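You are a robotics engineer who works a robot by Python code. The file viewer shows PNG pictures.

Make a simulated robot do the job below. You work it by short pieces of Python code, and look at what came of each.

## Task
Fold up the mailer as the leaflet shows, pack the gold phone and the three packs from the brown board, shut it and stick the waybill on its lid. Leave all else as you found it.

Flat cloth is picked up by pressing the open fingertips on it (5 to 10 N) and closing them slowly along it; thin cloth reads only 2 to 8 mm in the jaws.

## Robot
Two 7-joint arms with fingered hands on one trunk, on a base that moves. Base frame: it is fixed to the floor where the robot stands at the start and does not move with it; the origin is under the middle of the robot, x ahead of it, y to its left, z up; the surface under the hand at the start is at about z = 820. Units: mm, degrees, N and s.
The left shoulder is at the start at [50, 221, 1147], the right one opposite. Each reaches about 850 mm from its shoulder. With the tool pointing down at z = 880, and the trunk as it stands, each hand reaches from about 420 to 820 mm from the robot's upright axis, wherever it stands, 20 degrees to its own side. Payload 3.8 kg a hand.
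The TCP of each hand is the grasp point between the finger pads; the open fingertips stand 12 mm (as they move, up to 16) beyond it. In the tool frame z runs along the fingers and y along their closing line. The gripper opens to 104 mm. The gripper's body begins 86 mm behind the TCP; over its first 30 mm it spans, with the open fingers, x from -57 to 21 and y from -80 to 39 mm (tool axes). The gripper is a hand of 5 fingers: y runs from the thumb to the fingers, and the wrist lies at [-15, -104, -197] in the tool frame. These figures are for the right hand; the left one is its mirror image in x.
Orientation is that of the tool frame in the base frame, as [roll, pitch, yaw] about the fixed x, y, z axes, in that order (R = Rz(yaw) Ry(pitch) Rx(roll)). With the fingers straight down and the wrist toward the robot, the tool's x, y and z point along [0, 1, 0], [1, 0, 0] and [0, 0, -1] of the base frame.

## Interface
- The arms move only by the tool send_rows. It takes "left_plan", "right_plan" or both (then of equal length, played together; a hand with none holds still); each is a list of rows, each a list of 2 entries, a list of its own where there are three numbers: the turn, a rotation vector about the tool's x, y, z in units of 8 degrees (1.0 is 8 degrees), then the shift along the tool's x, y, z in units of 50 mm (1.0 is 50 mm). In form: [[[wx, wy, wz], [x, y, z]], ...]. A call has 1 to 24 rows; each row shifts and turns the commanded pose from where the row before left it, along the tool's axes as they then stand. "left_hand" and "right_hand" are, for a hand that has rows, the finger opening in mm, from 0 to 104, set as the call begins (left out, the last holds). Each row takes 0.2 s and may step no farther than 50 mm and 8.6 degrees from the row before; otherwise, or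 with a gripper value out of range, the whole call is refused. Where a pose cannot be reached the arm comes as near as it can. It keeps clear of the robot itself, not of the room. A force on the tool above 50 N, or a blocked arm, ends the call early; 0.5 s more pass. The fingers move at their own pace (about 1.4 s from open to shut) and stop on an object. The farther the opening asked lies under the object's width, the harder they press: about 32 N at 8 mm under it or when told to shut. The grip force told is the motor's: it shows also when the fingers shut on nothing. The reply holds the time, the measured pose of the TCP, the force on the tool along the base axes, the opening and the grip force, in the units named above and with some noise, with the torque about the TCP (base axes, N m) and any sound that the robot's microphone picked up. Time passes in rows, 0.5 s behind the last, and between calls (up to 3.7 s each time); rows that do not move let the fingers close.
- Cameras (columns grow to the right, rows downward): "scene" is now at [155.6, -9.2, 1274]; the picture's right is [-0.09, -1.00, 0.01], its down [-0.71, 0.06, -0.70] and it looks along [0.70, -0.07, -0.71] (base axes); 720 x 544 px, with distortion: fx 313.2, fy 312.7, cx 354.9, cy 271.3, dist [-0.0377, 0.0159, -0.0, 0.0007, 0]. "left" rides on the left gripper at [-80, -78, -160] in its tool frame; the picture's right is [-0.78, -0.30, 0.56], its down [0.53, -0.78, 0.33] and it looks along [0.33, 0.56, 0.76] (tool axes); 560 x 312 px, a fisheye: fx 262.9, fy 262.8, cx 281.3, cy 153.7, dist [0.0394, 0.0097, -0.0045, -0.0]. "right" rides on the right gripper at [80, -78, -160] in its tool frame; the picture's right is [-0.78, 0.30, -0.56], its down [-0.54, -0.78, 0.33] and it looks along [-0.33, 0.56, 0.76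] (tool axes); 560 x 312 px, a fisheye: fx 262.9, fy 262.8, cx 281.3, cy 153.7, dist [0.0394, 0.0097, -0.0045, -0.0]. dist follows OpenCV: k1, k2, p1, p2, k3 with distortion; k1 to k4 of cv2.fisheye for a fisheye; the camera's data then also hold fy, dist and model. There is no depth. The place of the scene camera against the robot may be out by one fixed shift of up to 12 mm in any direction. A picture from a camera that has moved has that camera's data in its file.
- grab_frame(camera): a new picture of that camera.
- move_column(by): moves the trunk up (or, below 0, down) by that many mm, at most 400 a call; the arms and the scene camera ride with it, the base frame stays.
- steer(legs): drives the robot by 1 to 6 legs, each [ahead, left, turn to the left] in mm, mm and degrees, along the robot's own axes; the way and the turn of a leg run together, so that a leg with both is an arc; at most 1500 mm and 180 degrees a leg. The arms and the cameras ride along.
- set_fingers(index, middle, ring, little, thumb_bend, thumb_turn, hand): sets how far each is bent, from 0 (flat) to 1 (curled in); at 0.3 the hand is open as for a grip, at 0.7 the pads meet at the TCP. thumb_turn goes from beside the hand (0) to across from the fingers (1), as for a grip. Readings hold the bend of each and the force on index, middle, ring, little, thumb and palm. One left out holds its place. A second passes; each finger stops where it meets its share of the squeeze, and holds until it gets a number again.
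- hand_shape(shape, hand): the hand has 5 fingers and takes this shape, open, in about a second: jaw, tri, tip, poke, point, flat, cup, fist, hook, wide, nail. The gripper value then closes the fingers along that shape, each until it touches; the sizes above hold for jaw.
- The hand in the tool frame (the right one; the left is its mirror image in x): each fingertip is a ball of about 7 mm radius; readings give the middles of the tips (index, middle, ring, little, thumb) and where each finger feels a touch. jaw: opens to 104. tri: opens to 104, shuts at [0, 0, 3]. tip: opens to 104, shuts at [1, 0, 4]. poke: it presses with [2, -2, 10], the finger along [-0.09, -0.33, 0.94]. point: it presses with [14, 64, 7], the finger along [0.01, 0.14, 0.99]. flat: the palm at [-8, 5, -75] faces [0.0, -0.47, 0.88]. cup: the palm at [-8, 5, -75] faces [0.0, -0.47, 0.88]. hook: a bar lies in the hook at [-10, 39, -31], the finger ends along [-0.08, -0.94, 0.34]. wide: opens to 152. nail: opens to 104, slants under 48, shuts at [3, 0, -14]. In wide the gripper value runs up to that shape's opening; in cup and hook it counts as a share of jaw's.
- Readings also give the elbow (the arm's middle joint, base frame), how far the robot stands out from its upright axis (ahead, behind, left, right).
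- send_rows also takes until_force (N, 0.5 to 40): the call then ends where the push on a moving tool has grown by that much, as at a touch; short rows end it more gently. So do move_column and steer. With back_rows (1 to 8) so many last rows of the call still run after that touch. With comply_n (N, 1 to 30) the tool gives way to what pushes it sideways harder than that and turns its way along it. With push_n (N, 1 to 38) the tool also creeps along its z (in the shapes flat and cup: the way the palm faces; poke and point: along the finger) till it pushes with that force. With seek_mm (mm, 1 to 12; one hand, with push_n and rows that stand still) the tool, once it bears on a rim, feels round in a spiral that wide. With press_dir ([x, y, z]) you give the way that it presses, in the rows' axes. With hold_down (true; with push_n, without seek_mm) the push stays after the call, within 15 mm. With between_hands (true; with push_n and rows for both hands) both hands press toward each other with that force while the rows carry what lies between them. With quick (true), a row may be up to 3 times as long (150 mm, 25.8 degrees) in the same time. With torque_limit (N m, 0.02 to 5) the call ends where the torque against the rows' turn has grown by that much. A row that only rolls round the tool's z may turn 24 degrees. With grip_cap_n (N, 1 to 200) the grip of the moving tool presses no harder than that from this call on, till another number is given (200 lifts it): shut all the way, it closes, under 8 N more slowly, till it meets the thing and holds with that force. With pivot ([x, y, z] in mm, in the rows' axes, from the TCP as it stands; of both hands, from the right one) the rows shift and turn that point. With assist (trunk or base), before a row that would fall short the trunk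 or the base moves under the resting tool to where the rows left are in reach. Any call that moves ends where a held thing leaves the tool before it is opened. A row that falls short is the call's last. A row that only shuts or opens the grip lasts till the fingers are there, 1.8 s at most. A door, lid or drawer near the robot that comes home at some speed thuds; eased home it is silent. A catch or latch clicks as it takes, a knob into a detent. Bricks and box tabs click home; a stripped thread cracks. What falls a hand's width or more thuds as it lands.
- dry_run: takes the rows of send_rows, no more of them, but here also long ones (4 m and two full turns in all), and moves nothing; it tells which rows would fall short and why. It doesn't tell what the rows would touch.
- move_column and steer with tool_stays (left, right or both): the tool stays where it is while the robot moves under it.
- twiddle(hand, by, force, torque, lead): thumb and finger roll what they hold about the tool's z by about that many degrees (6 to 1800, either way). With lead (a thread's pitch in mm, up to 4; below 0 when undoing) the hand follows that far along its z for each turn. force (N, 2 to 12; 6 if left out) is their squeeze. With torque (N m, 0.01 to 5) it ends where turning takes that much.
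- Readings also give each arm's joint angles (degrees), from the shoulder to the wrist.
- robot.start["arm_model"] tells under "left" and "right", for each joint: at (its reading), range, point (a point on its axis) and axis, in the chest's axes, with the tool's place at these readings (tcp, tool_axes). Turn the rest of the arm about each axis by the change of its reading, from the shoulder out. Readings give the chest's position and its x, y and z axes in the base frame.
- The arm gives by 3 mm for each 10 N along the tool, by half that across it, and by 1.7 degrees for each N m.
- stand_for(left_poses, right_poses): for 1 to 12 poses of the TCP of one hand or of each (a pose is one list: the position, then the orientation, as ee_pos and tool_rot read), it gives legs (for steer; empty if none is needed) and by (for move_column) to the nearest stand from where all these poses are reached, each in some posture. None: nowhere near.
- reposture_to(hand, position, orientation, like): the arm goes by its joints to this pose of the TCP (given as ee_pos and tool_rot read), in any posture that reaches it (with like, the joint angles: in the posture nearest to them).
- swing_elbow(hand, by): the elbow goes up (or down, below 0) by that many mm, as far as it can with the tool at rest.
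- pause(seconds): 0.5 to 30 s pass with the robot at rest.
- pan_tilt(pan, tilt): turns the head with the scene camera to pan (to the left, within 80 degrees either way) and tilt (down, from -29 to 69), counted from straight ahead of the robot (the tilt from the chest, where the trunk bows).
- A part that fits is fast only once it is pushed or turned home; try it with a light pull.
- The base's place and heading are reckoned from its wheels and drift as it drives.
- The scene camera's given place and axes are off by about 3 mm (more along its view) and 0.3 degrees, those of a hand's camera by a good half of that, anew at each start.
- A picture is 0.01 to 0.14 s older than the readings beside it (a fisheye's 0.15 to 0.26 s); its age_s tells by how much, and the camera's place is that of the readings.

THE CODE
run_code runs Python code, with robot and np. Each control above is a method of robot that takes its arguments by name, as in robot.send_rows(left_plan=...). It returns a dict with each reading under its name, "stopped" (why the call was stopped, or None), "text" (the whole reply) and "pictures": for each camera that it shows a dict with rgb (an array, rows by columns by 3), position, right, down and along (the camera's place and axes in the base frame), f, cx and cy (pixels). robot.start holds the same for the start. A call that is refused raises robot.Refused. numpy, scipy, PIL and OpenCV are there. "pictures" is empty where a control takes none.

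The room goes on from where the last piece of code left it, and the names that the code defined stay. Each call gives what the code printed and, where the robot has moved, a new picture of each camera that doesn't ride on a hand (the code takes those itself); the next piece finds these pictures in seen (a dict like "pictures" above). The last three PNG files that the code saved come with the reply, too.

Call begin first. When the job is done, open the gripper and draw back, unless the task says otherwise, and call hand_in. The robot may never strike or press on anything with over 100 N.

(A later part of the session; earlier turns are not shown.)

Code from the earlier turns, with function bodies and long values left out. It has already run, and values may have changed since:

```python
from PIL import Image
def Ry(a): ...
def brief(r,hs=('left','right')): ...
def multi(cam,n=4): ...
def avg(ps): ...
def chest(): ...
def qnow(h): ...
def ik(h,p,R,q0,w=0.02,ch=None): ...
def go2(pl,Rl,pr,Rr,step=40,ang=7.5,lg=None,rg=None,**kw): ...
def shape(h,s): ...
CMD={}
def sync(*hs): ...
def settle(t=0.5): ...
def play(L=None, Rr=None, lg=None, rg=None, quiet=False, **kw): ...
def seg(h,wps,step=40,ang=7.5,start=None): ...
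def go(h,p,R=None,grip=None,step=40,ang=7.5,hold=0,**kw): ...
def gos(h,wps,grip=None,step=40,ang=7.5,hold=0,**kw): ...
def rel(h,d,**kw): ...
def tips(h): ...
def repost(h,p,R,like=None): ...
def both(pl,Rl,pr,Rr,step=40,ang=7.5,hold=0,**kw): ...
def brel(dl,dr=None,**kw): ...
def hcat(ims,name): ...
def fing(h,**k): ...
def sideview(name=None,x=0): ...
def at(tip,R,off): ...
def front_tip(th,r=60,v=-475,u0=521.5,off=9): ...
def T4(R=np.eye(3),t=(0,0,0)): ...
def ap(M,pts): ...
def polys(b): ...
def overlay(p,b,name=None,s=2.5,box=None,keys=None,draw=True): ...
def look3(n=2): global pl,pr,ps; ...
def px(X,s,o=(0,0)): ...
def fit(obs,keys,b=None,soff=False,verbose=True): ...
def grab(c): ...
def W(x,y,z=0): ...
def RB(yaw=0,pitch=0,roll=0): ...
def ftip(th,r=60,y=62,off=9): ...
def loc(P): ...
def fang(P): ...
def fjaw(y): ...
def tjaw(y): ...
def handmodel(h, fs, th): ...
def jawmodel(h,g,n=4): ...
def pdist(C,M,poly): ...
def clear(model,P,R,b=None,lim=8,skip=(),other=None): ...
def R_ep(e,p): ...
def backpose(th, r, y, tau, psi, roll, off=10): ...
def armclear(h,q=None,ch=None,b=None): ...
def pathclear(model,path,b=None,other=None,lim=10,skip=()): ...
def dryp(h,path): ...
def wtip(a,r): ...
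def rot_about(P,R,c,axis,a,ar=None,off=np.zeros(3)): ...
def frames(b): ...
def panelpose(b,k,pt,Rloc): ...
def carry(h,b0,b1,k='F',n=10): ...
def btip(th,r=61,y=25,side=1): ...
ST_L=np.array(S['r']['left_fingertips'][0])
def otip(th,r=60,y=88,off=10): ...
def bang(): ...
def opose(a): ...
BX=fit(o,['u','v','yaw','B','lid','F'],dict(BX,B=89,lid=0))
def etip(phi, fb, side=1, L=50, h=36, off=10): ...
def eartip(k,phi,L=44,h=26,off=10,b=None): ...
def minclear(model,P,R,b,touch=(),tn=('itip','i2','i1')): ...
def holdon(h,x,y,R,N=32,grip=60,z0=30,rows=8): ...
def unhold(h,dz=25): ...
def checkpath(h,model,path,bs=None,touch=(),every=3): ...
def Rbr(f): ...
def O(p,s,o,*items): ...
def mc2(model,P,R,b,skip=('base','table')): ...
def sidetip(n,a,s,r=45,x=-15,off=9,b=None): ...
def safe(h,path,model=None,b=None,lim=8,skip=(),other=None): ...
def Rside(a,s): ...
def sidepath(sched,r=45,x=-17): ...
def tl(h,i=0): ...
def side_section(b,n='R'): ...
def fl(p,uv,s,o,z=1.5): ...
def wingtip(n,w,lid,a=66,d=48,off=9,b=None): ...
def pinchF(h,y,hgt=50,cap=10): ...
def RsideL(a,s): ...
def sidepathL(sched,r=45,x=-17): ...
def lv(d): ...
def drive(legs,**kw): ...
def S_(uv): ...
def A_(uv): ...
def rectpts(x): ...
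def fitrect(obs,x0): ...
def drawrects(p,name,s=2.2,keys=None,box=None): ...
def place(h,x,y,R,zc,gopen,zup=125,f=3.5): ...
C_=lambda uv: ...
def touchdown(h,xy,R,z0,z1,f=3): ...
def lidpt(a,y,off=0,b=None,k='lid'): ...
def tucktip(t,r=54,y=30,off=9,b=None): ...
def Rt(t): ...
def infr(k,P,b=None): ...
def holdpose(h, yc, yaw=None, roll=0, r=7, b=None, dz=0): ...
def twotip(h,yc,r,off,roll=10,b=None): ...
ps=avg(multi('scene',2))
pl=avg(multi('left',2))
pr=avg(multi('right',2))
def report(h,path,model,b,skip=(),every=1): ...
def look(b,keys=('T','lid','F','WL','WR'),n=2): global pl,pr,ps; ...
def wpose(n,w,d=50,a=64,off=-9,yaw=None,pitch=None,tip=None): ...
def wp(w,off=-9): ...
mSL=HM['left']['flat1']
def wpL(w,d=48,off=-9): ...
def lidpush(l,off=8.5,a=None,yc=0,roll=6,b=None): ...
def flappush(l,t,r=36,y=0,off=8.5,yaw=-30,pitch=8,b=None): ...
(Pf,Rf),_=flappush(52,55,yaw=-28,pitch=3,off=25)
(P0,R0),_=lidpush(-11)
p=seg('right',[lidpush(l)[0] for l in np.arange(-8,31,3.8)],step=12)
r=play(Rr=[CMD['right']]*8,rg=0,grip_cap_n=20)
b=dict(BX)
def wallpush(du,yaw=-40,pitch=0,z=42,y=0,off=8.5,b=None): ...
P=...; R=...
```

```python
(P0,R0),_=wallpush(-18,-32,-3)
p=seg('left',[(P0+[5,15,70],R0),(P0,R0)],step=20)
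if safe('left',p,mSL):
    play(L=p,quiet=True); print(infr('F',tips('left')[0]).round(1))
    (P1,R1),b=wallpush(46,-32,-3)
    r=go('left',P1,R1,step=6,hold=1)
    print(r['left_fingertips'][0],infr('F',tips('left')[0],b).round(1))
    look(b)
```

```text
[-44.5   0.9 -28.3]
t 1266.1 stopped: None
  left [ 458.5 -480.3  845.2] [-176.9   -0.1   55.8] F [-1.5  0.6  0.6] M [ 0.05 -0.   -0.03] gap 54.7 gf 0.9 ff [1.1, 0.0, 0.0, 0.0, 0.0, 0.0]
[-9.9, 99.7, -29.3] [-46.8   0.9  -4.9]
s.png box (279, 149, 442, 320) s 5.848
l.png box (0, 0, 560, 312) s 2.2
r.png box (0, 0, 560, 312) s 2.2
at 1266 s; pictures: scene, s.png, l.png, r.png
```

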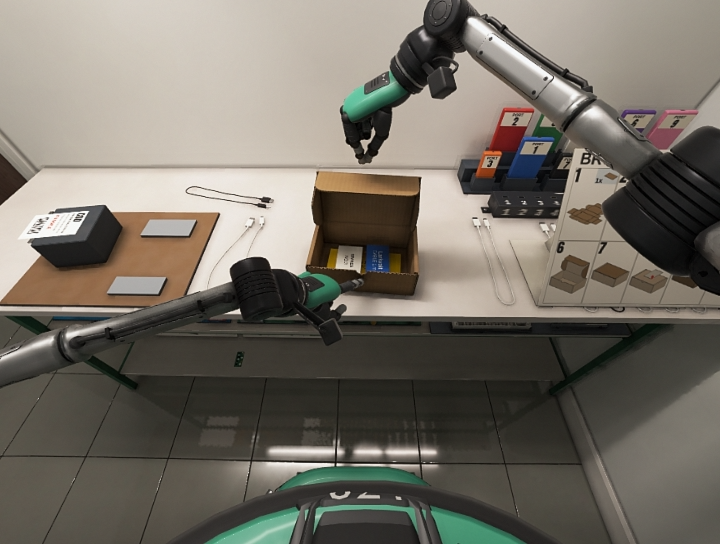

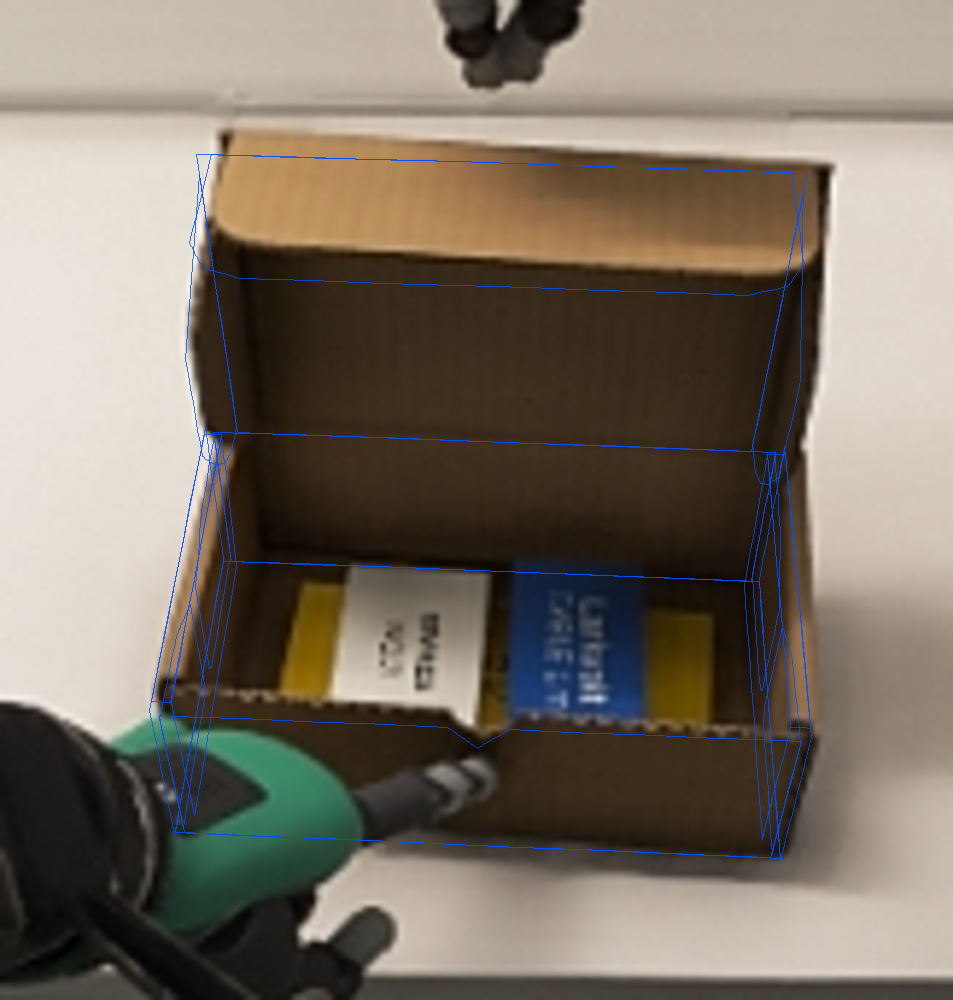

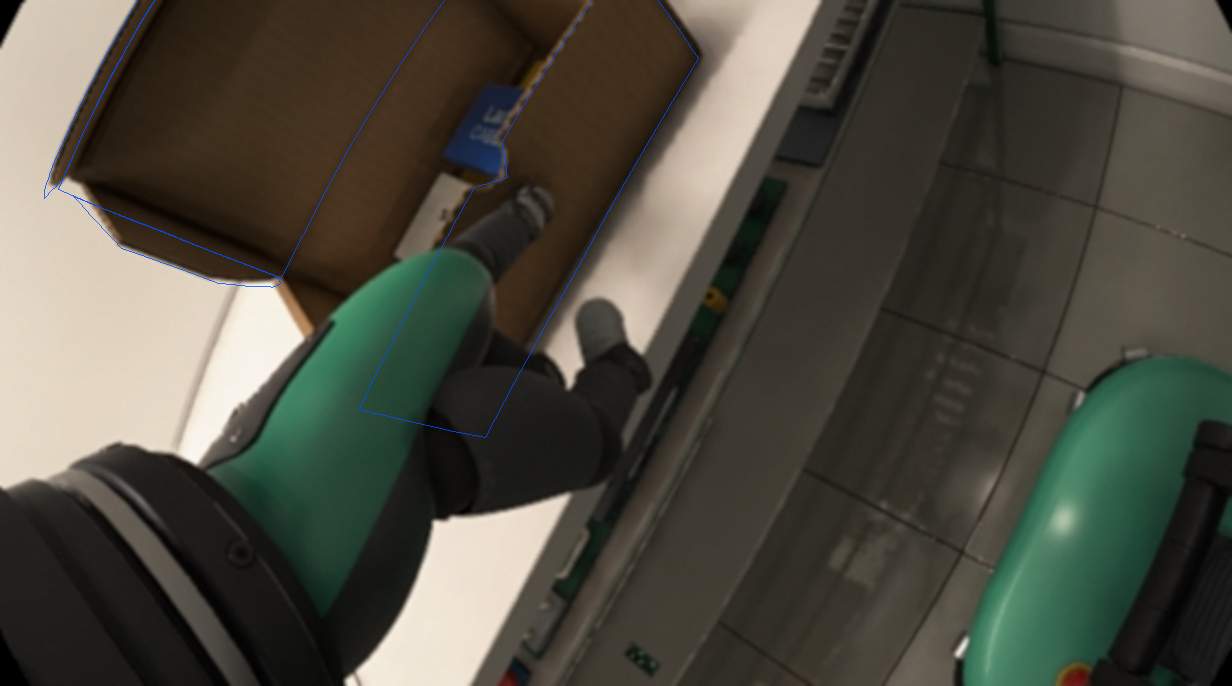

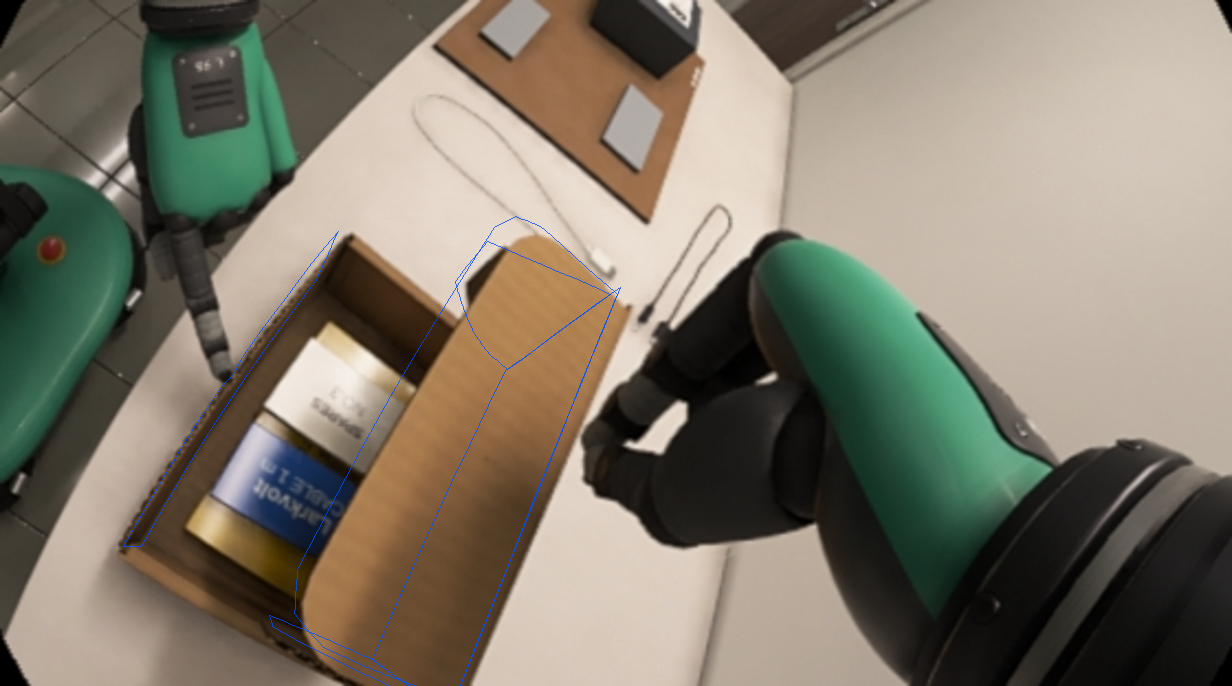

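```python
obs=O(ps,5.848,(279,149),('F',(0,-104.2),(782,858)),('F',(-70.5,104.2),(166,688)),('F',(-70.5,-104.2),(812,736)),('F',(-59.5,0),(482,737)),('lid',(129.5,95.3),(221,132)),('lid',(129.5,-95.3),(832,166)),('T',(65,73),(258,244)),('T',(65,-73),(765,274)))
obs+=O(pr,2.2,(0,0),('lid',(129.5,95.3),(630,306)),('F',(-70.5,104.2),(349,236)),('F',(-70.5,-104.2),(122,548)))
obs+=O(pl,2.2,(0,0),('F',(0,-104.2),(701,56)),('F',(-59.5,0),(506,172)))
b=fit(obs,['u','v','yaw','lid','T','F'],b); BX.update(b)
CL=np.array([0.5,-1,3.5])
mC=handmodel('right',[4,'curl','curl','curl'],6); mC[0][[i for i,n in enumerate(mC[2]) if n in('itip','i2')],0]-=5
def lidc(l,a,off=8.5,yc=0,roll=5,b=None):
    b=dict(b or BX); b['lid']=l
    return at(ap(frames(b)['lid'],[(a,yc,-off)])[0],RB(90,0,0)@Ry(-roll),CL),b
LA=[(-8,117),(0,116),(8,115),(16,113),(22,108),(28,99),(34,88),(40,77),(46,67),(51,60)]
q=qnow('right')
for l,a in LA+[(68,57),(88,55)]:
    (P,R),bb=lidc(l,a); q,e,m=ik('right',P,R,q); c=clear(mC,P,R,bb,lim=14)
    m2=(mC[0][[i for i,n in enumerate(mC[2]) if n not in('itip','i2','ttip','t2')]],mC[1][[i for i,n in enumerate(mC[2]) if n not in('itip','i2','ttip','t2')]],[n for n in mC[2] if n not in('itip','i2','ttip','t2')])
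    print(l,a,P.round(0),round(e,1),round(m),c,clear(m2,P,R,bb,lim=14))
```

```text
{'u': 612.96, 'v': -553.34, 'yaw': -4.28, 'lid': 4.06, 'T': 77.98, 'F': 88.33} rms 0.8 max 2.2 
-8 117 [ 703. -559. 1011.] 0.0 30 {'lid': ('i1', -9), 'T': ('i1', -8)} {'lid': ('i1', -9), 'T': ('i1', -8)}
0 116 [ 687. -558. 1013.] 0.0 36 {'lid': ('i1', -9), 'T': ('i1', -8)} {'lid': ('i1', -9), 'T': ('i1', -8)}
8 115 [ 671. -557. 1012.] 0.0 40 {'lid': ('i1', -8), 'T': ('i1', -6)} {'lid': ('i1', -8), 'T': ('i1', -6)}
16 113 [ 655. -556. 1007.] 0.0 43 {'lid': ('i1', -7), 'T': ('i1', -4)} {'lid': ('i1', -7), 'T': ('i1', -4)}
22 108 [ 646. -555. 1000.] 0.0 44 {'lid': ('i1', -6), 'T': ('i1', -1)} {'lid': ('i1', -6), 'T': ('i1', -1)}
28 99 [ 640. -554.  988.] 0.0 45 {'lid': ('i1', -5), 'T': ('i0', 4)} {'lid': ('i1', -5), 'T': ('i0', 4)}
34 88 [ 636. -554.  974.] 0.0 45 {'lid': ('i1', -4), 'T': ('i0', 12)} {'lid': ('i1', -4), 'T': ('i0', 12)}
40 77 [ 636. -554.  961.] 0.0 45 {'lid': ('i1', -3)} {'lid': ('i1', -3)}
46 67 [ 637. -554.  949.] 0.0 44 {'lid': ('i1', -2)} {'lid': ('i1', -2)}
51 60 [ 638. -554.  941.] 0.0 44 {'lid': ('itip', -2)} {'lid': ('i1', -2)}
68 57 [ 629. -554.  925.] 0.0 45 {'lid': ('itip', -2)} {'lid': ('i1', 1)}
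88 55 [ 625. -553.  906.] 0.0 45 {'lid': ('itip', -2)} {'lid': ('i1', 4)}
at 1266 s; pictures: none, as the robot has not moved
```

```python
(P0,R0),_=lidc(-8,117)
p=seg('right',[(np.r_[P0[:2],1062],R0),(P0,R0)],step=15)
if safe('right',p): play(Rr=p,quiet=True)
p=seg('right',[lidc(l,a)[0] for l,a in LA[1:7]],step=7)
if safe('right',p): r=play(Rr=p+[p[-1]]); brief(r,('left',))
b=dict(BX); b['lid']=36; look(b)
```

```text
t 1271.6 stopped: None
  right [ 638.2 -554.1  975.8] [180.    5.1 175.9] F [ 1.6 -0.2  2.8] M [ 0.02 -0.03 -0.02] gap 0.1 gf 19.7 ff [0.0, 0.0, 0.0, 0.1, 0.1, 0.0]
t 1271.6 stopped: None
  left [ 458.8 -480.3  845.3] [-177.     0.    55.8] F [-1.6  0.5  0.2] M [ 0.01  0.   -0.02] gap 50.4 gf 0.2 ff [0.1, 0.0, 0.1, 0.1, 0.0, 0.0]
s.png box (280, 180, 444, 320) s 7.143
l.png box (0, 0, 560, 312) s 2.2
r.png box (0, 0, 560, 312) s 2.2
at 1272 s; pictures: scene, s.png, l.png, r.png
```

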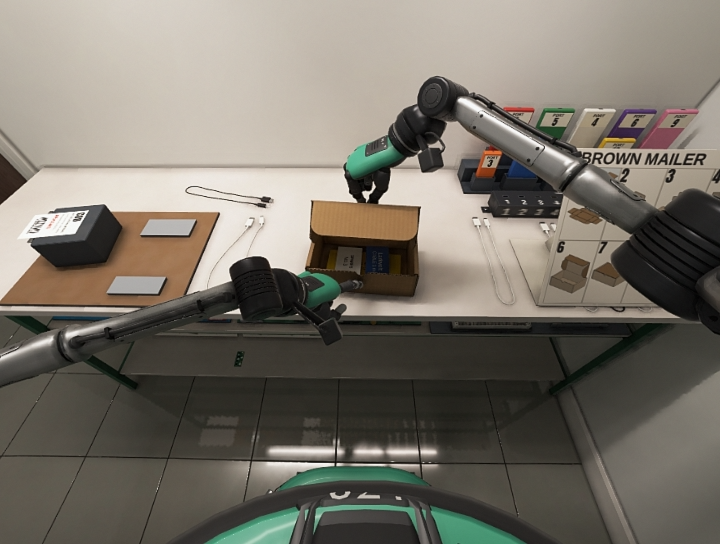

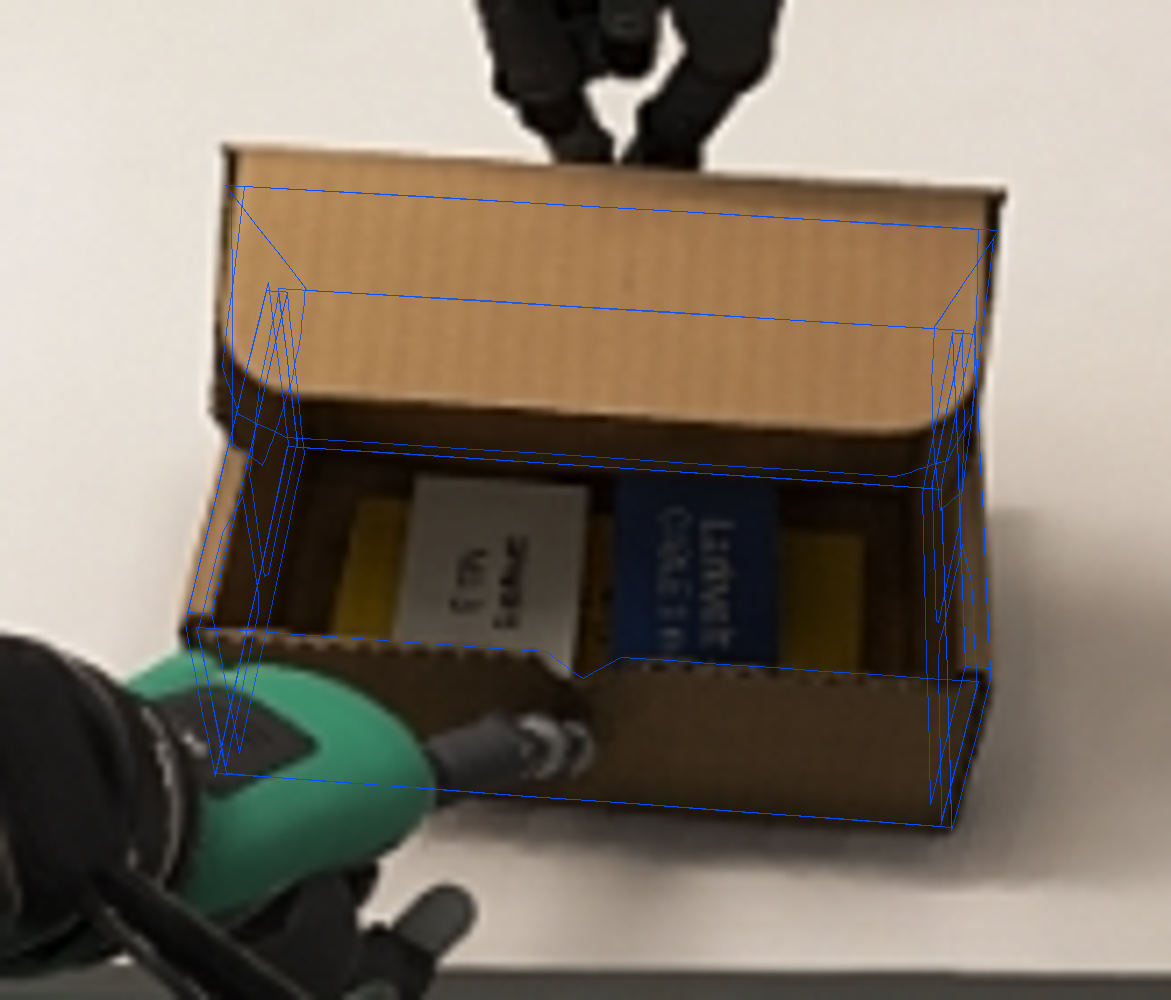

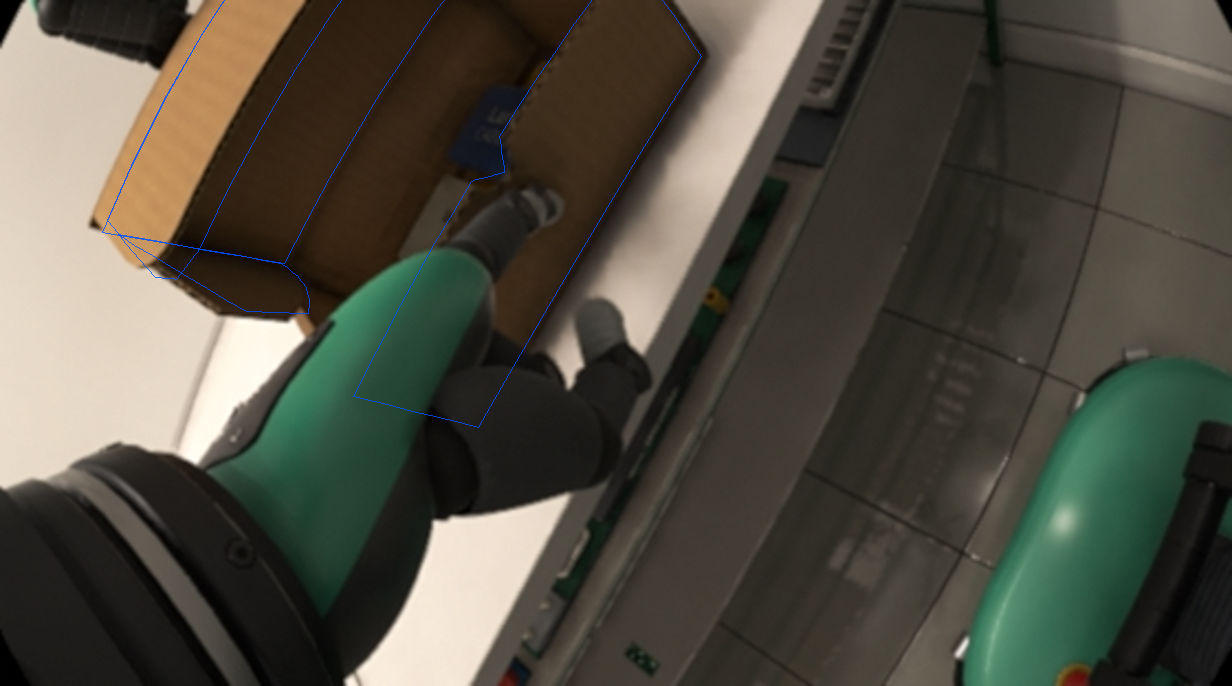

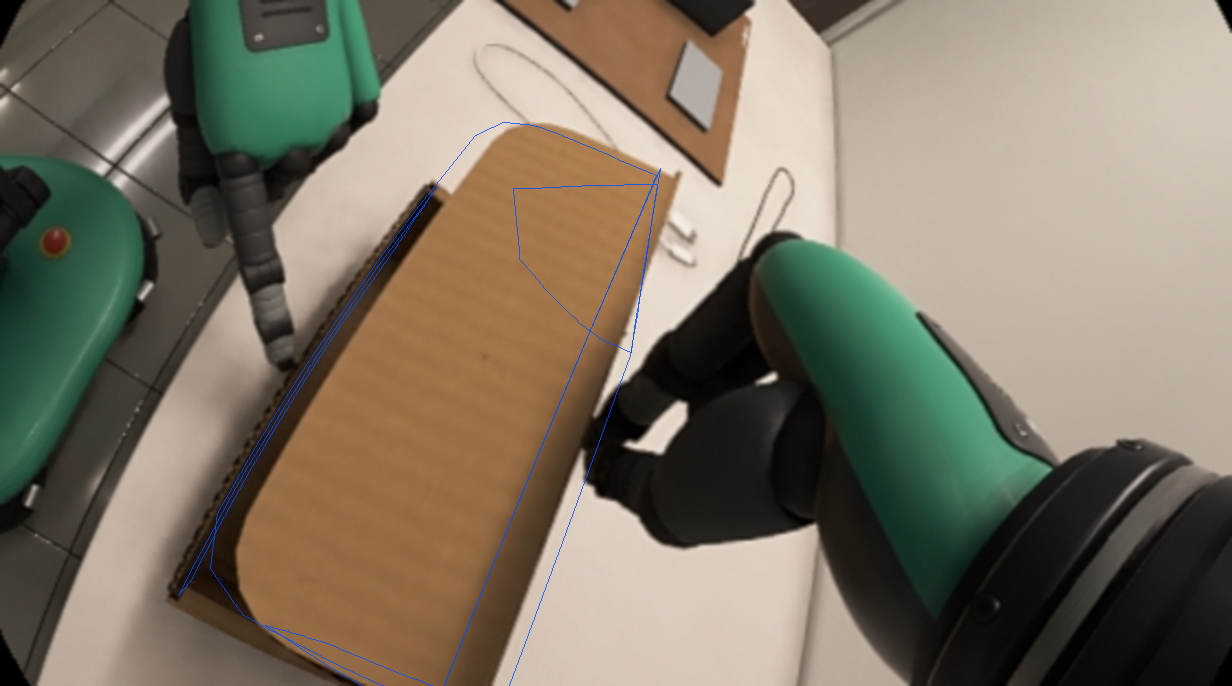

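```python
ps=avg(multi('scene',5)); pl=avg(multi('left',3))
obs=O(ps,7.143,(280,180),('lid',(129.5,95.3),(224,146)),('lid',(129.5,-95.3),(1004,191)),('T',(65,73),(290,396)),('T',(65,-73),(905,433)))
obs+=O(pr,2.2,(0,0),('lid',(129.5,95.3),(681,173)))+O(pl,2.2,(0,0),('lid',(129.5,95.3),(91,224)))
b=fit(obs,['lid','T'],b)
def bright(im,g=0.55): return Image.fromarray((255*(np.asarray(im)/255.)**g).astype('uint8'))
i1=bright(overlay(ps,b,None,14,(295,215,340,275),draw=False)); i2=bright(overlay(ps,b,None,14,(392,220,437,280),draw=False))
M=Image.new('RGB',(1260,840)); M.paste(i1,(0,0)); M.paste(i2,(630,0)); M.save('a.png')
i1=bright(overlay(ps,b,None,14,(295,215,340,275),keys=['WL','WR','L2','R2'])); i2=bright(overlay(ps,b,None,14,(392,220,437,280),keys=['WL','WR','L2','R2']))
M=Image.new('RGB',(1260,840)); M.paste(i1,(0,0)); M.paste(i2,(630,0)); M.save('b.png')
bright(overlay(pl,b,None,8,(30,80,170,170),keys=['WL','L2','lid'])).save('c.png')
```

```text
{'lid': 32.21, 'T': 77.84} rms 0.63 max 0.8
at 1272 s; pictures: a.png, b.png, c.png
```

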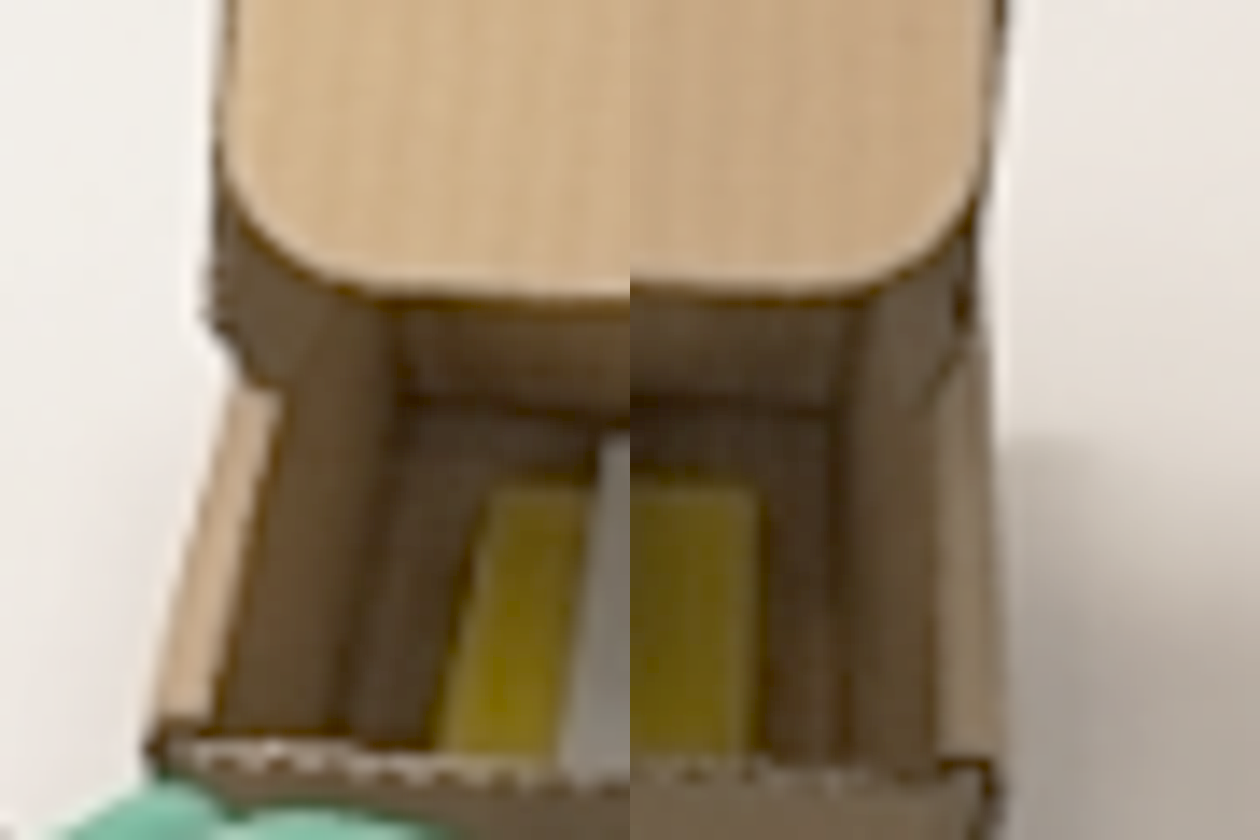

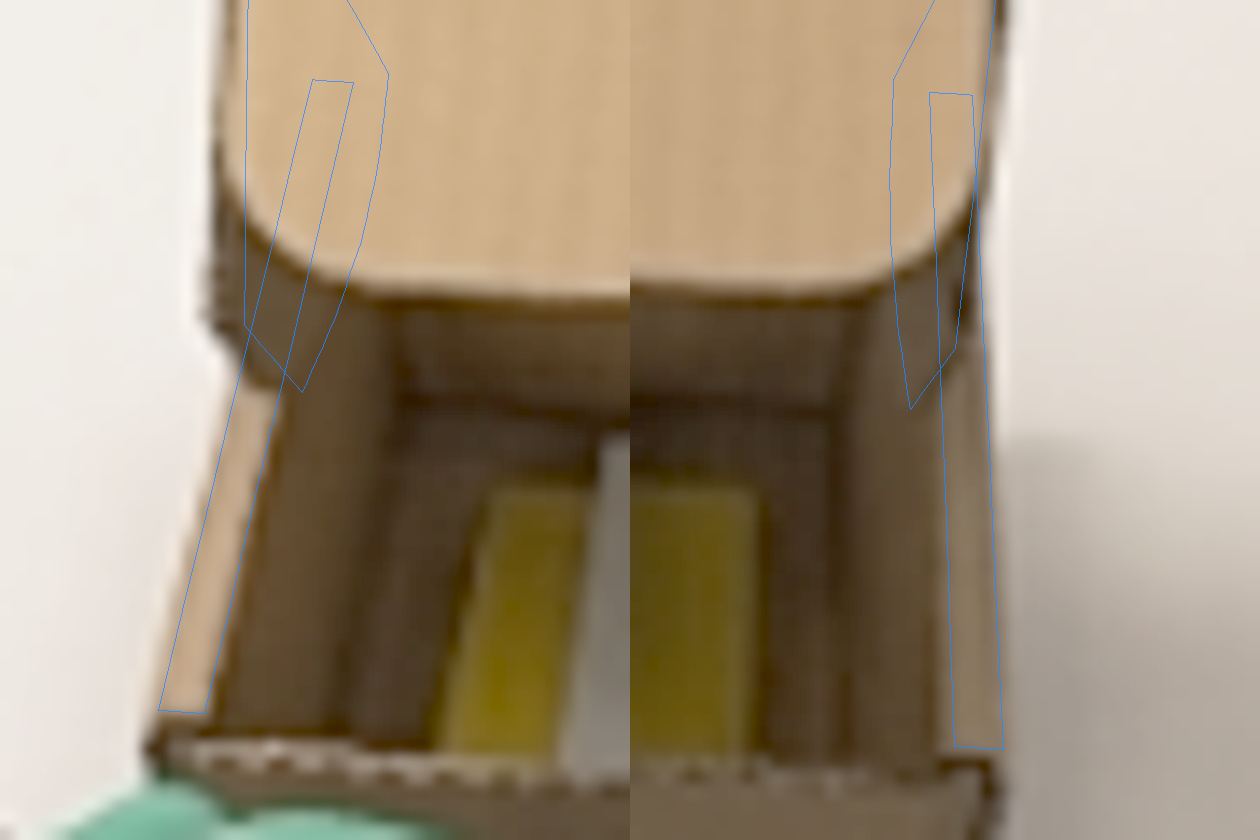

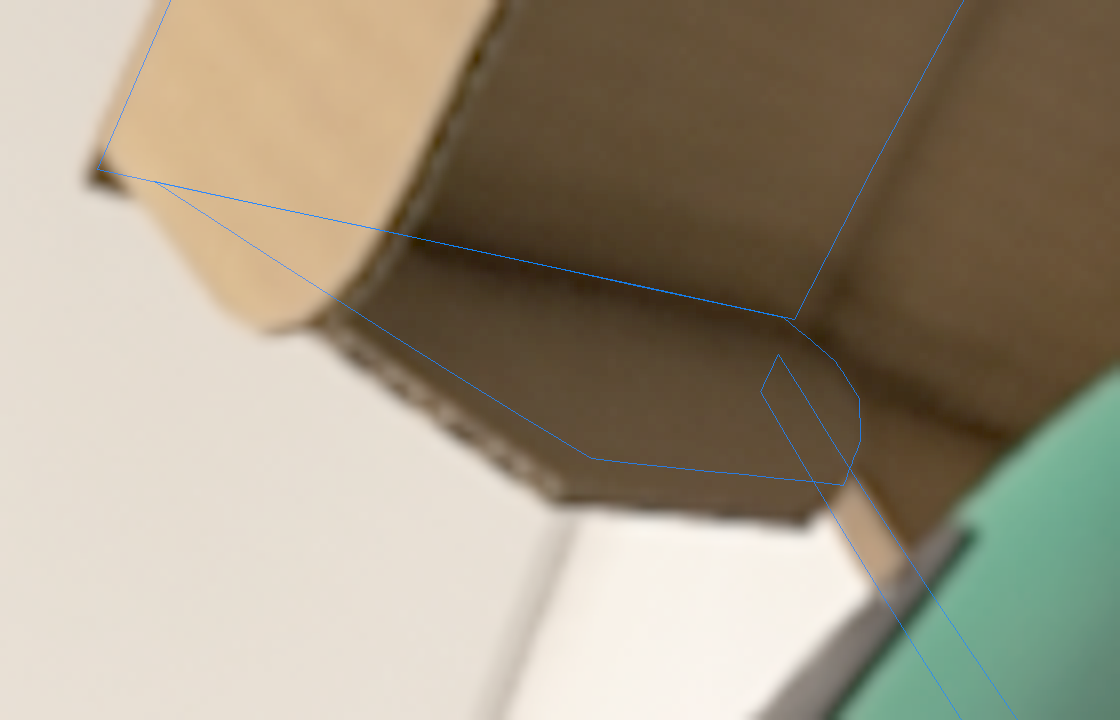

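```python
BX.update(b); BX['WL']=85; BX['WR']=89
def wingL(l,w,a=86,d=42,off=-8.5,yaw=-78,pitch=-5):
    tip,bb=wingtip('L',w,l,a=a,d=d,off=off); return at(tip,RB(yaw,pitch),ST_L),bb
P,R=CMD['left']; (Pw,Rw),_=wingL(32,85,off=-28)
p=seg('left',[(P+[-22,10,5],R),(P+[-20,90,55],RB(-45,-4)),(Pw+[-30,25,0],RB(-70,-5)),(Pw,Rw)],step=30)
if safe('left',p,mSL,other=(mC,*CMD['right'])):
    play(L=p,quiet=True)
    p=seg('left',[wingL(32,97)[0]],step=8); r=play(L=p+[p[-1]]); brief(r,('right',))
    b=dict(BX); b['WL']=97; look(b,n=1)
```

```text
t 1275.7 stopped: None
  left [ 601.8 -353.9  928.7] [-175.1   -0.2    7.8] F [ 0.3  0.3 -1.2] M [-0.    0.01  0.05] gap 50.4 gf 0.1 ff [0.8, 0.1, 0.1, 0.0, 0.1, 0.1]
t 1275.7 stopped: None
  right [ 636.8 -555.3  974.2] [180.    5.1 175.9] F [ 1.4 -0.3  1.5] M [-0.01  0.01  0.01] gap 0.1 gf 20.5 ff [0.0, 0.0, 0.0, 0.0, 0.0, 0.1]
s.png box (280, 176, 444, 321) s 6.897
l.png box (0, 0, 560, 312) s 2.2
r.png box (0, 0, 560, 312) s 2.2
at 1276 s; pictures: scene, s.png, l.png, r.png
```

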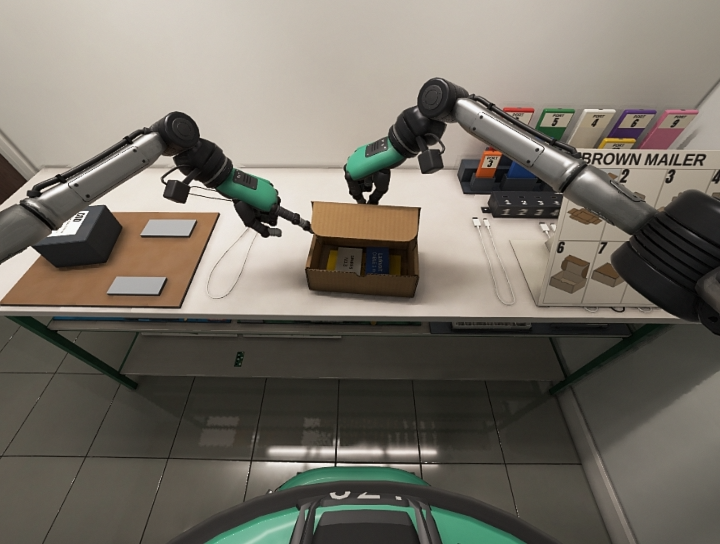

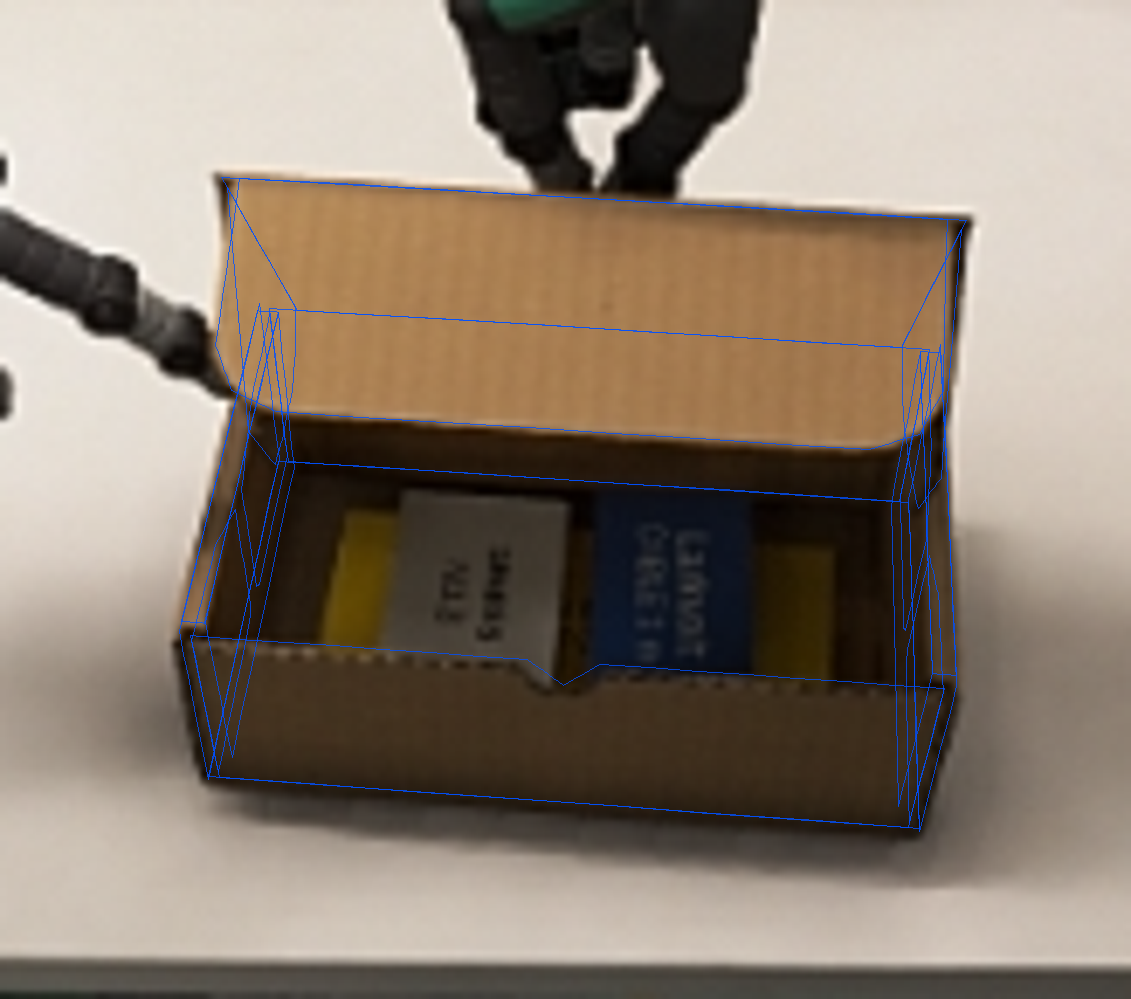

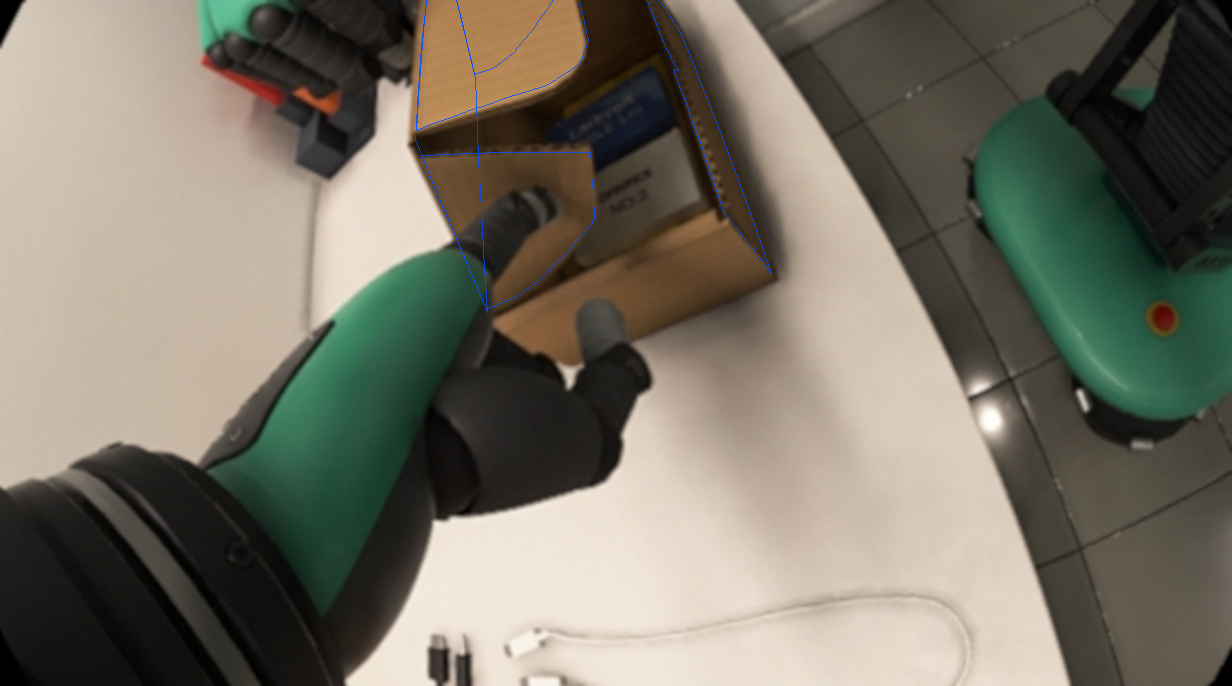

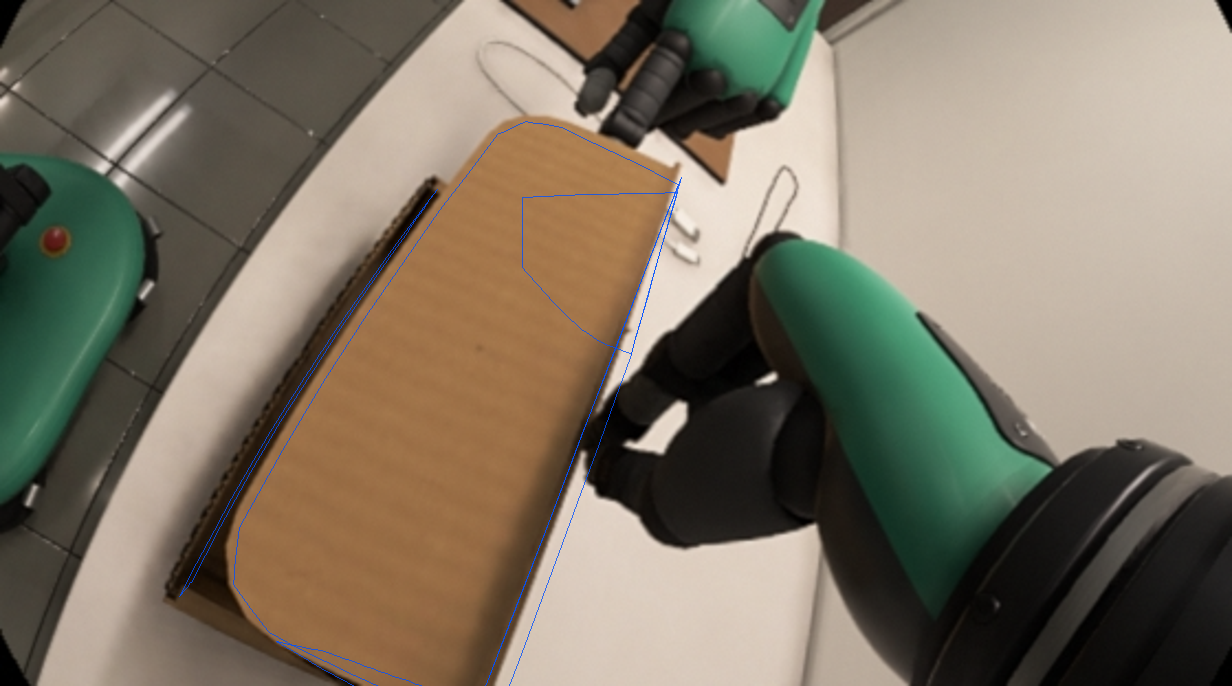

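```python
LA2=[(37,82),(40,77),(43,72),(46,67),(48.5,63),(51,60),(53,58)]
pr_=[lidc(l,a)[0] for l,a in LA2]; pl_=[wingL(l-2,96,d=40)[0] for l,a in LA2]
if safe('right',pr_) and safe('left',pl_,mSL,b={**BX,'lid':51,'WL':96},skip=('WL','T','lid'),lim=4):
    r=play(L=pl_+[pl_[-1]],Rr=pr_+[pr_[-1]],until_force=8)
b=dict(BX); b['lid']=51; b['WL']=96; look(b,n=2)
```

```text
t 1278.3 stopped: None
  left [ 592.2 -351.5  899.3] [-175.    -0.3    7.8] F [ 0.   1.7 -1.3] M [0.1 0.  0. ] gap 57.4 gf 0.7 ff [1.4, 0.0, 0.1, 0.1, 0.0, 0.1]
  right [ 637.5 -553.6  940.8] [179.8   5.2 175.7] F [ 2.6 -0.2  6.2] M [0.   0.   0.01] gap 0.1 gf 19.7 ff [0.0, 0.0, 0.0, 0.1, 0.0, 0.1]
s.png box (280, 194, 443, 321) s 7.874
l.png box (0, 0, 560, 312) s 2.2
r.png box (0, 0, 560, 312) s 2.2
at 1280 s; pictures: scene, s.png, l.png, r.png
```

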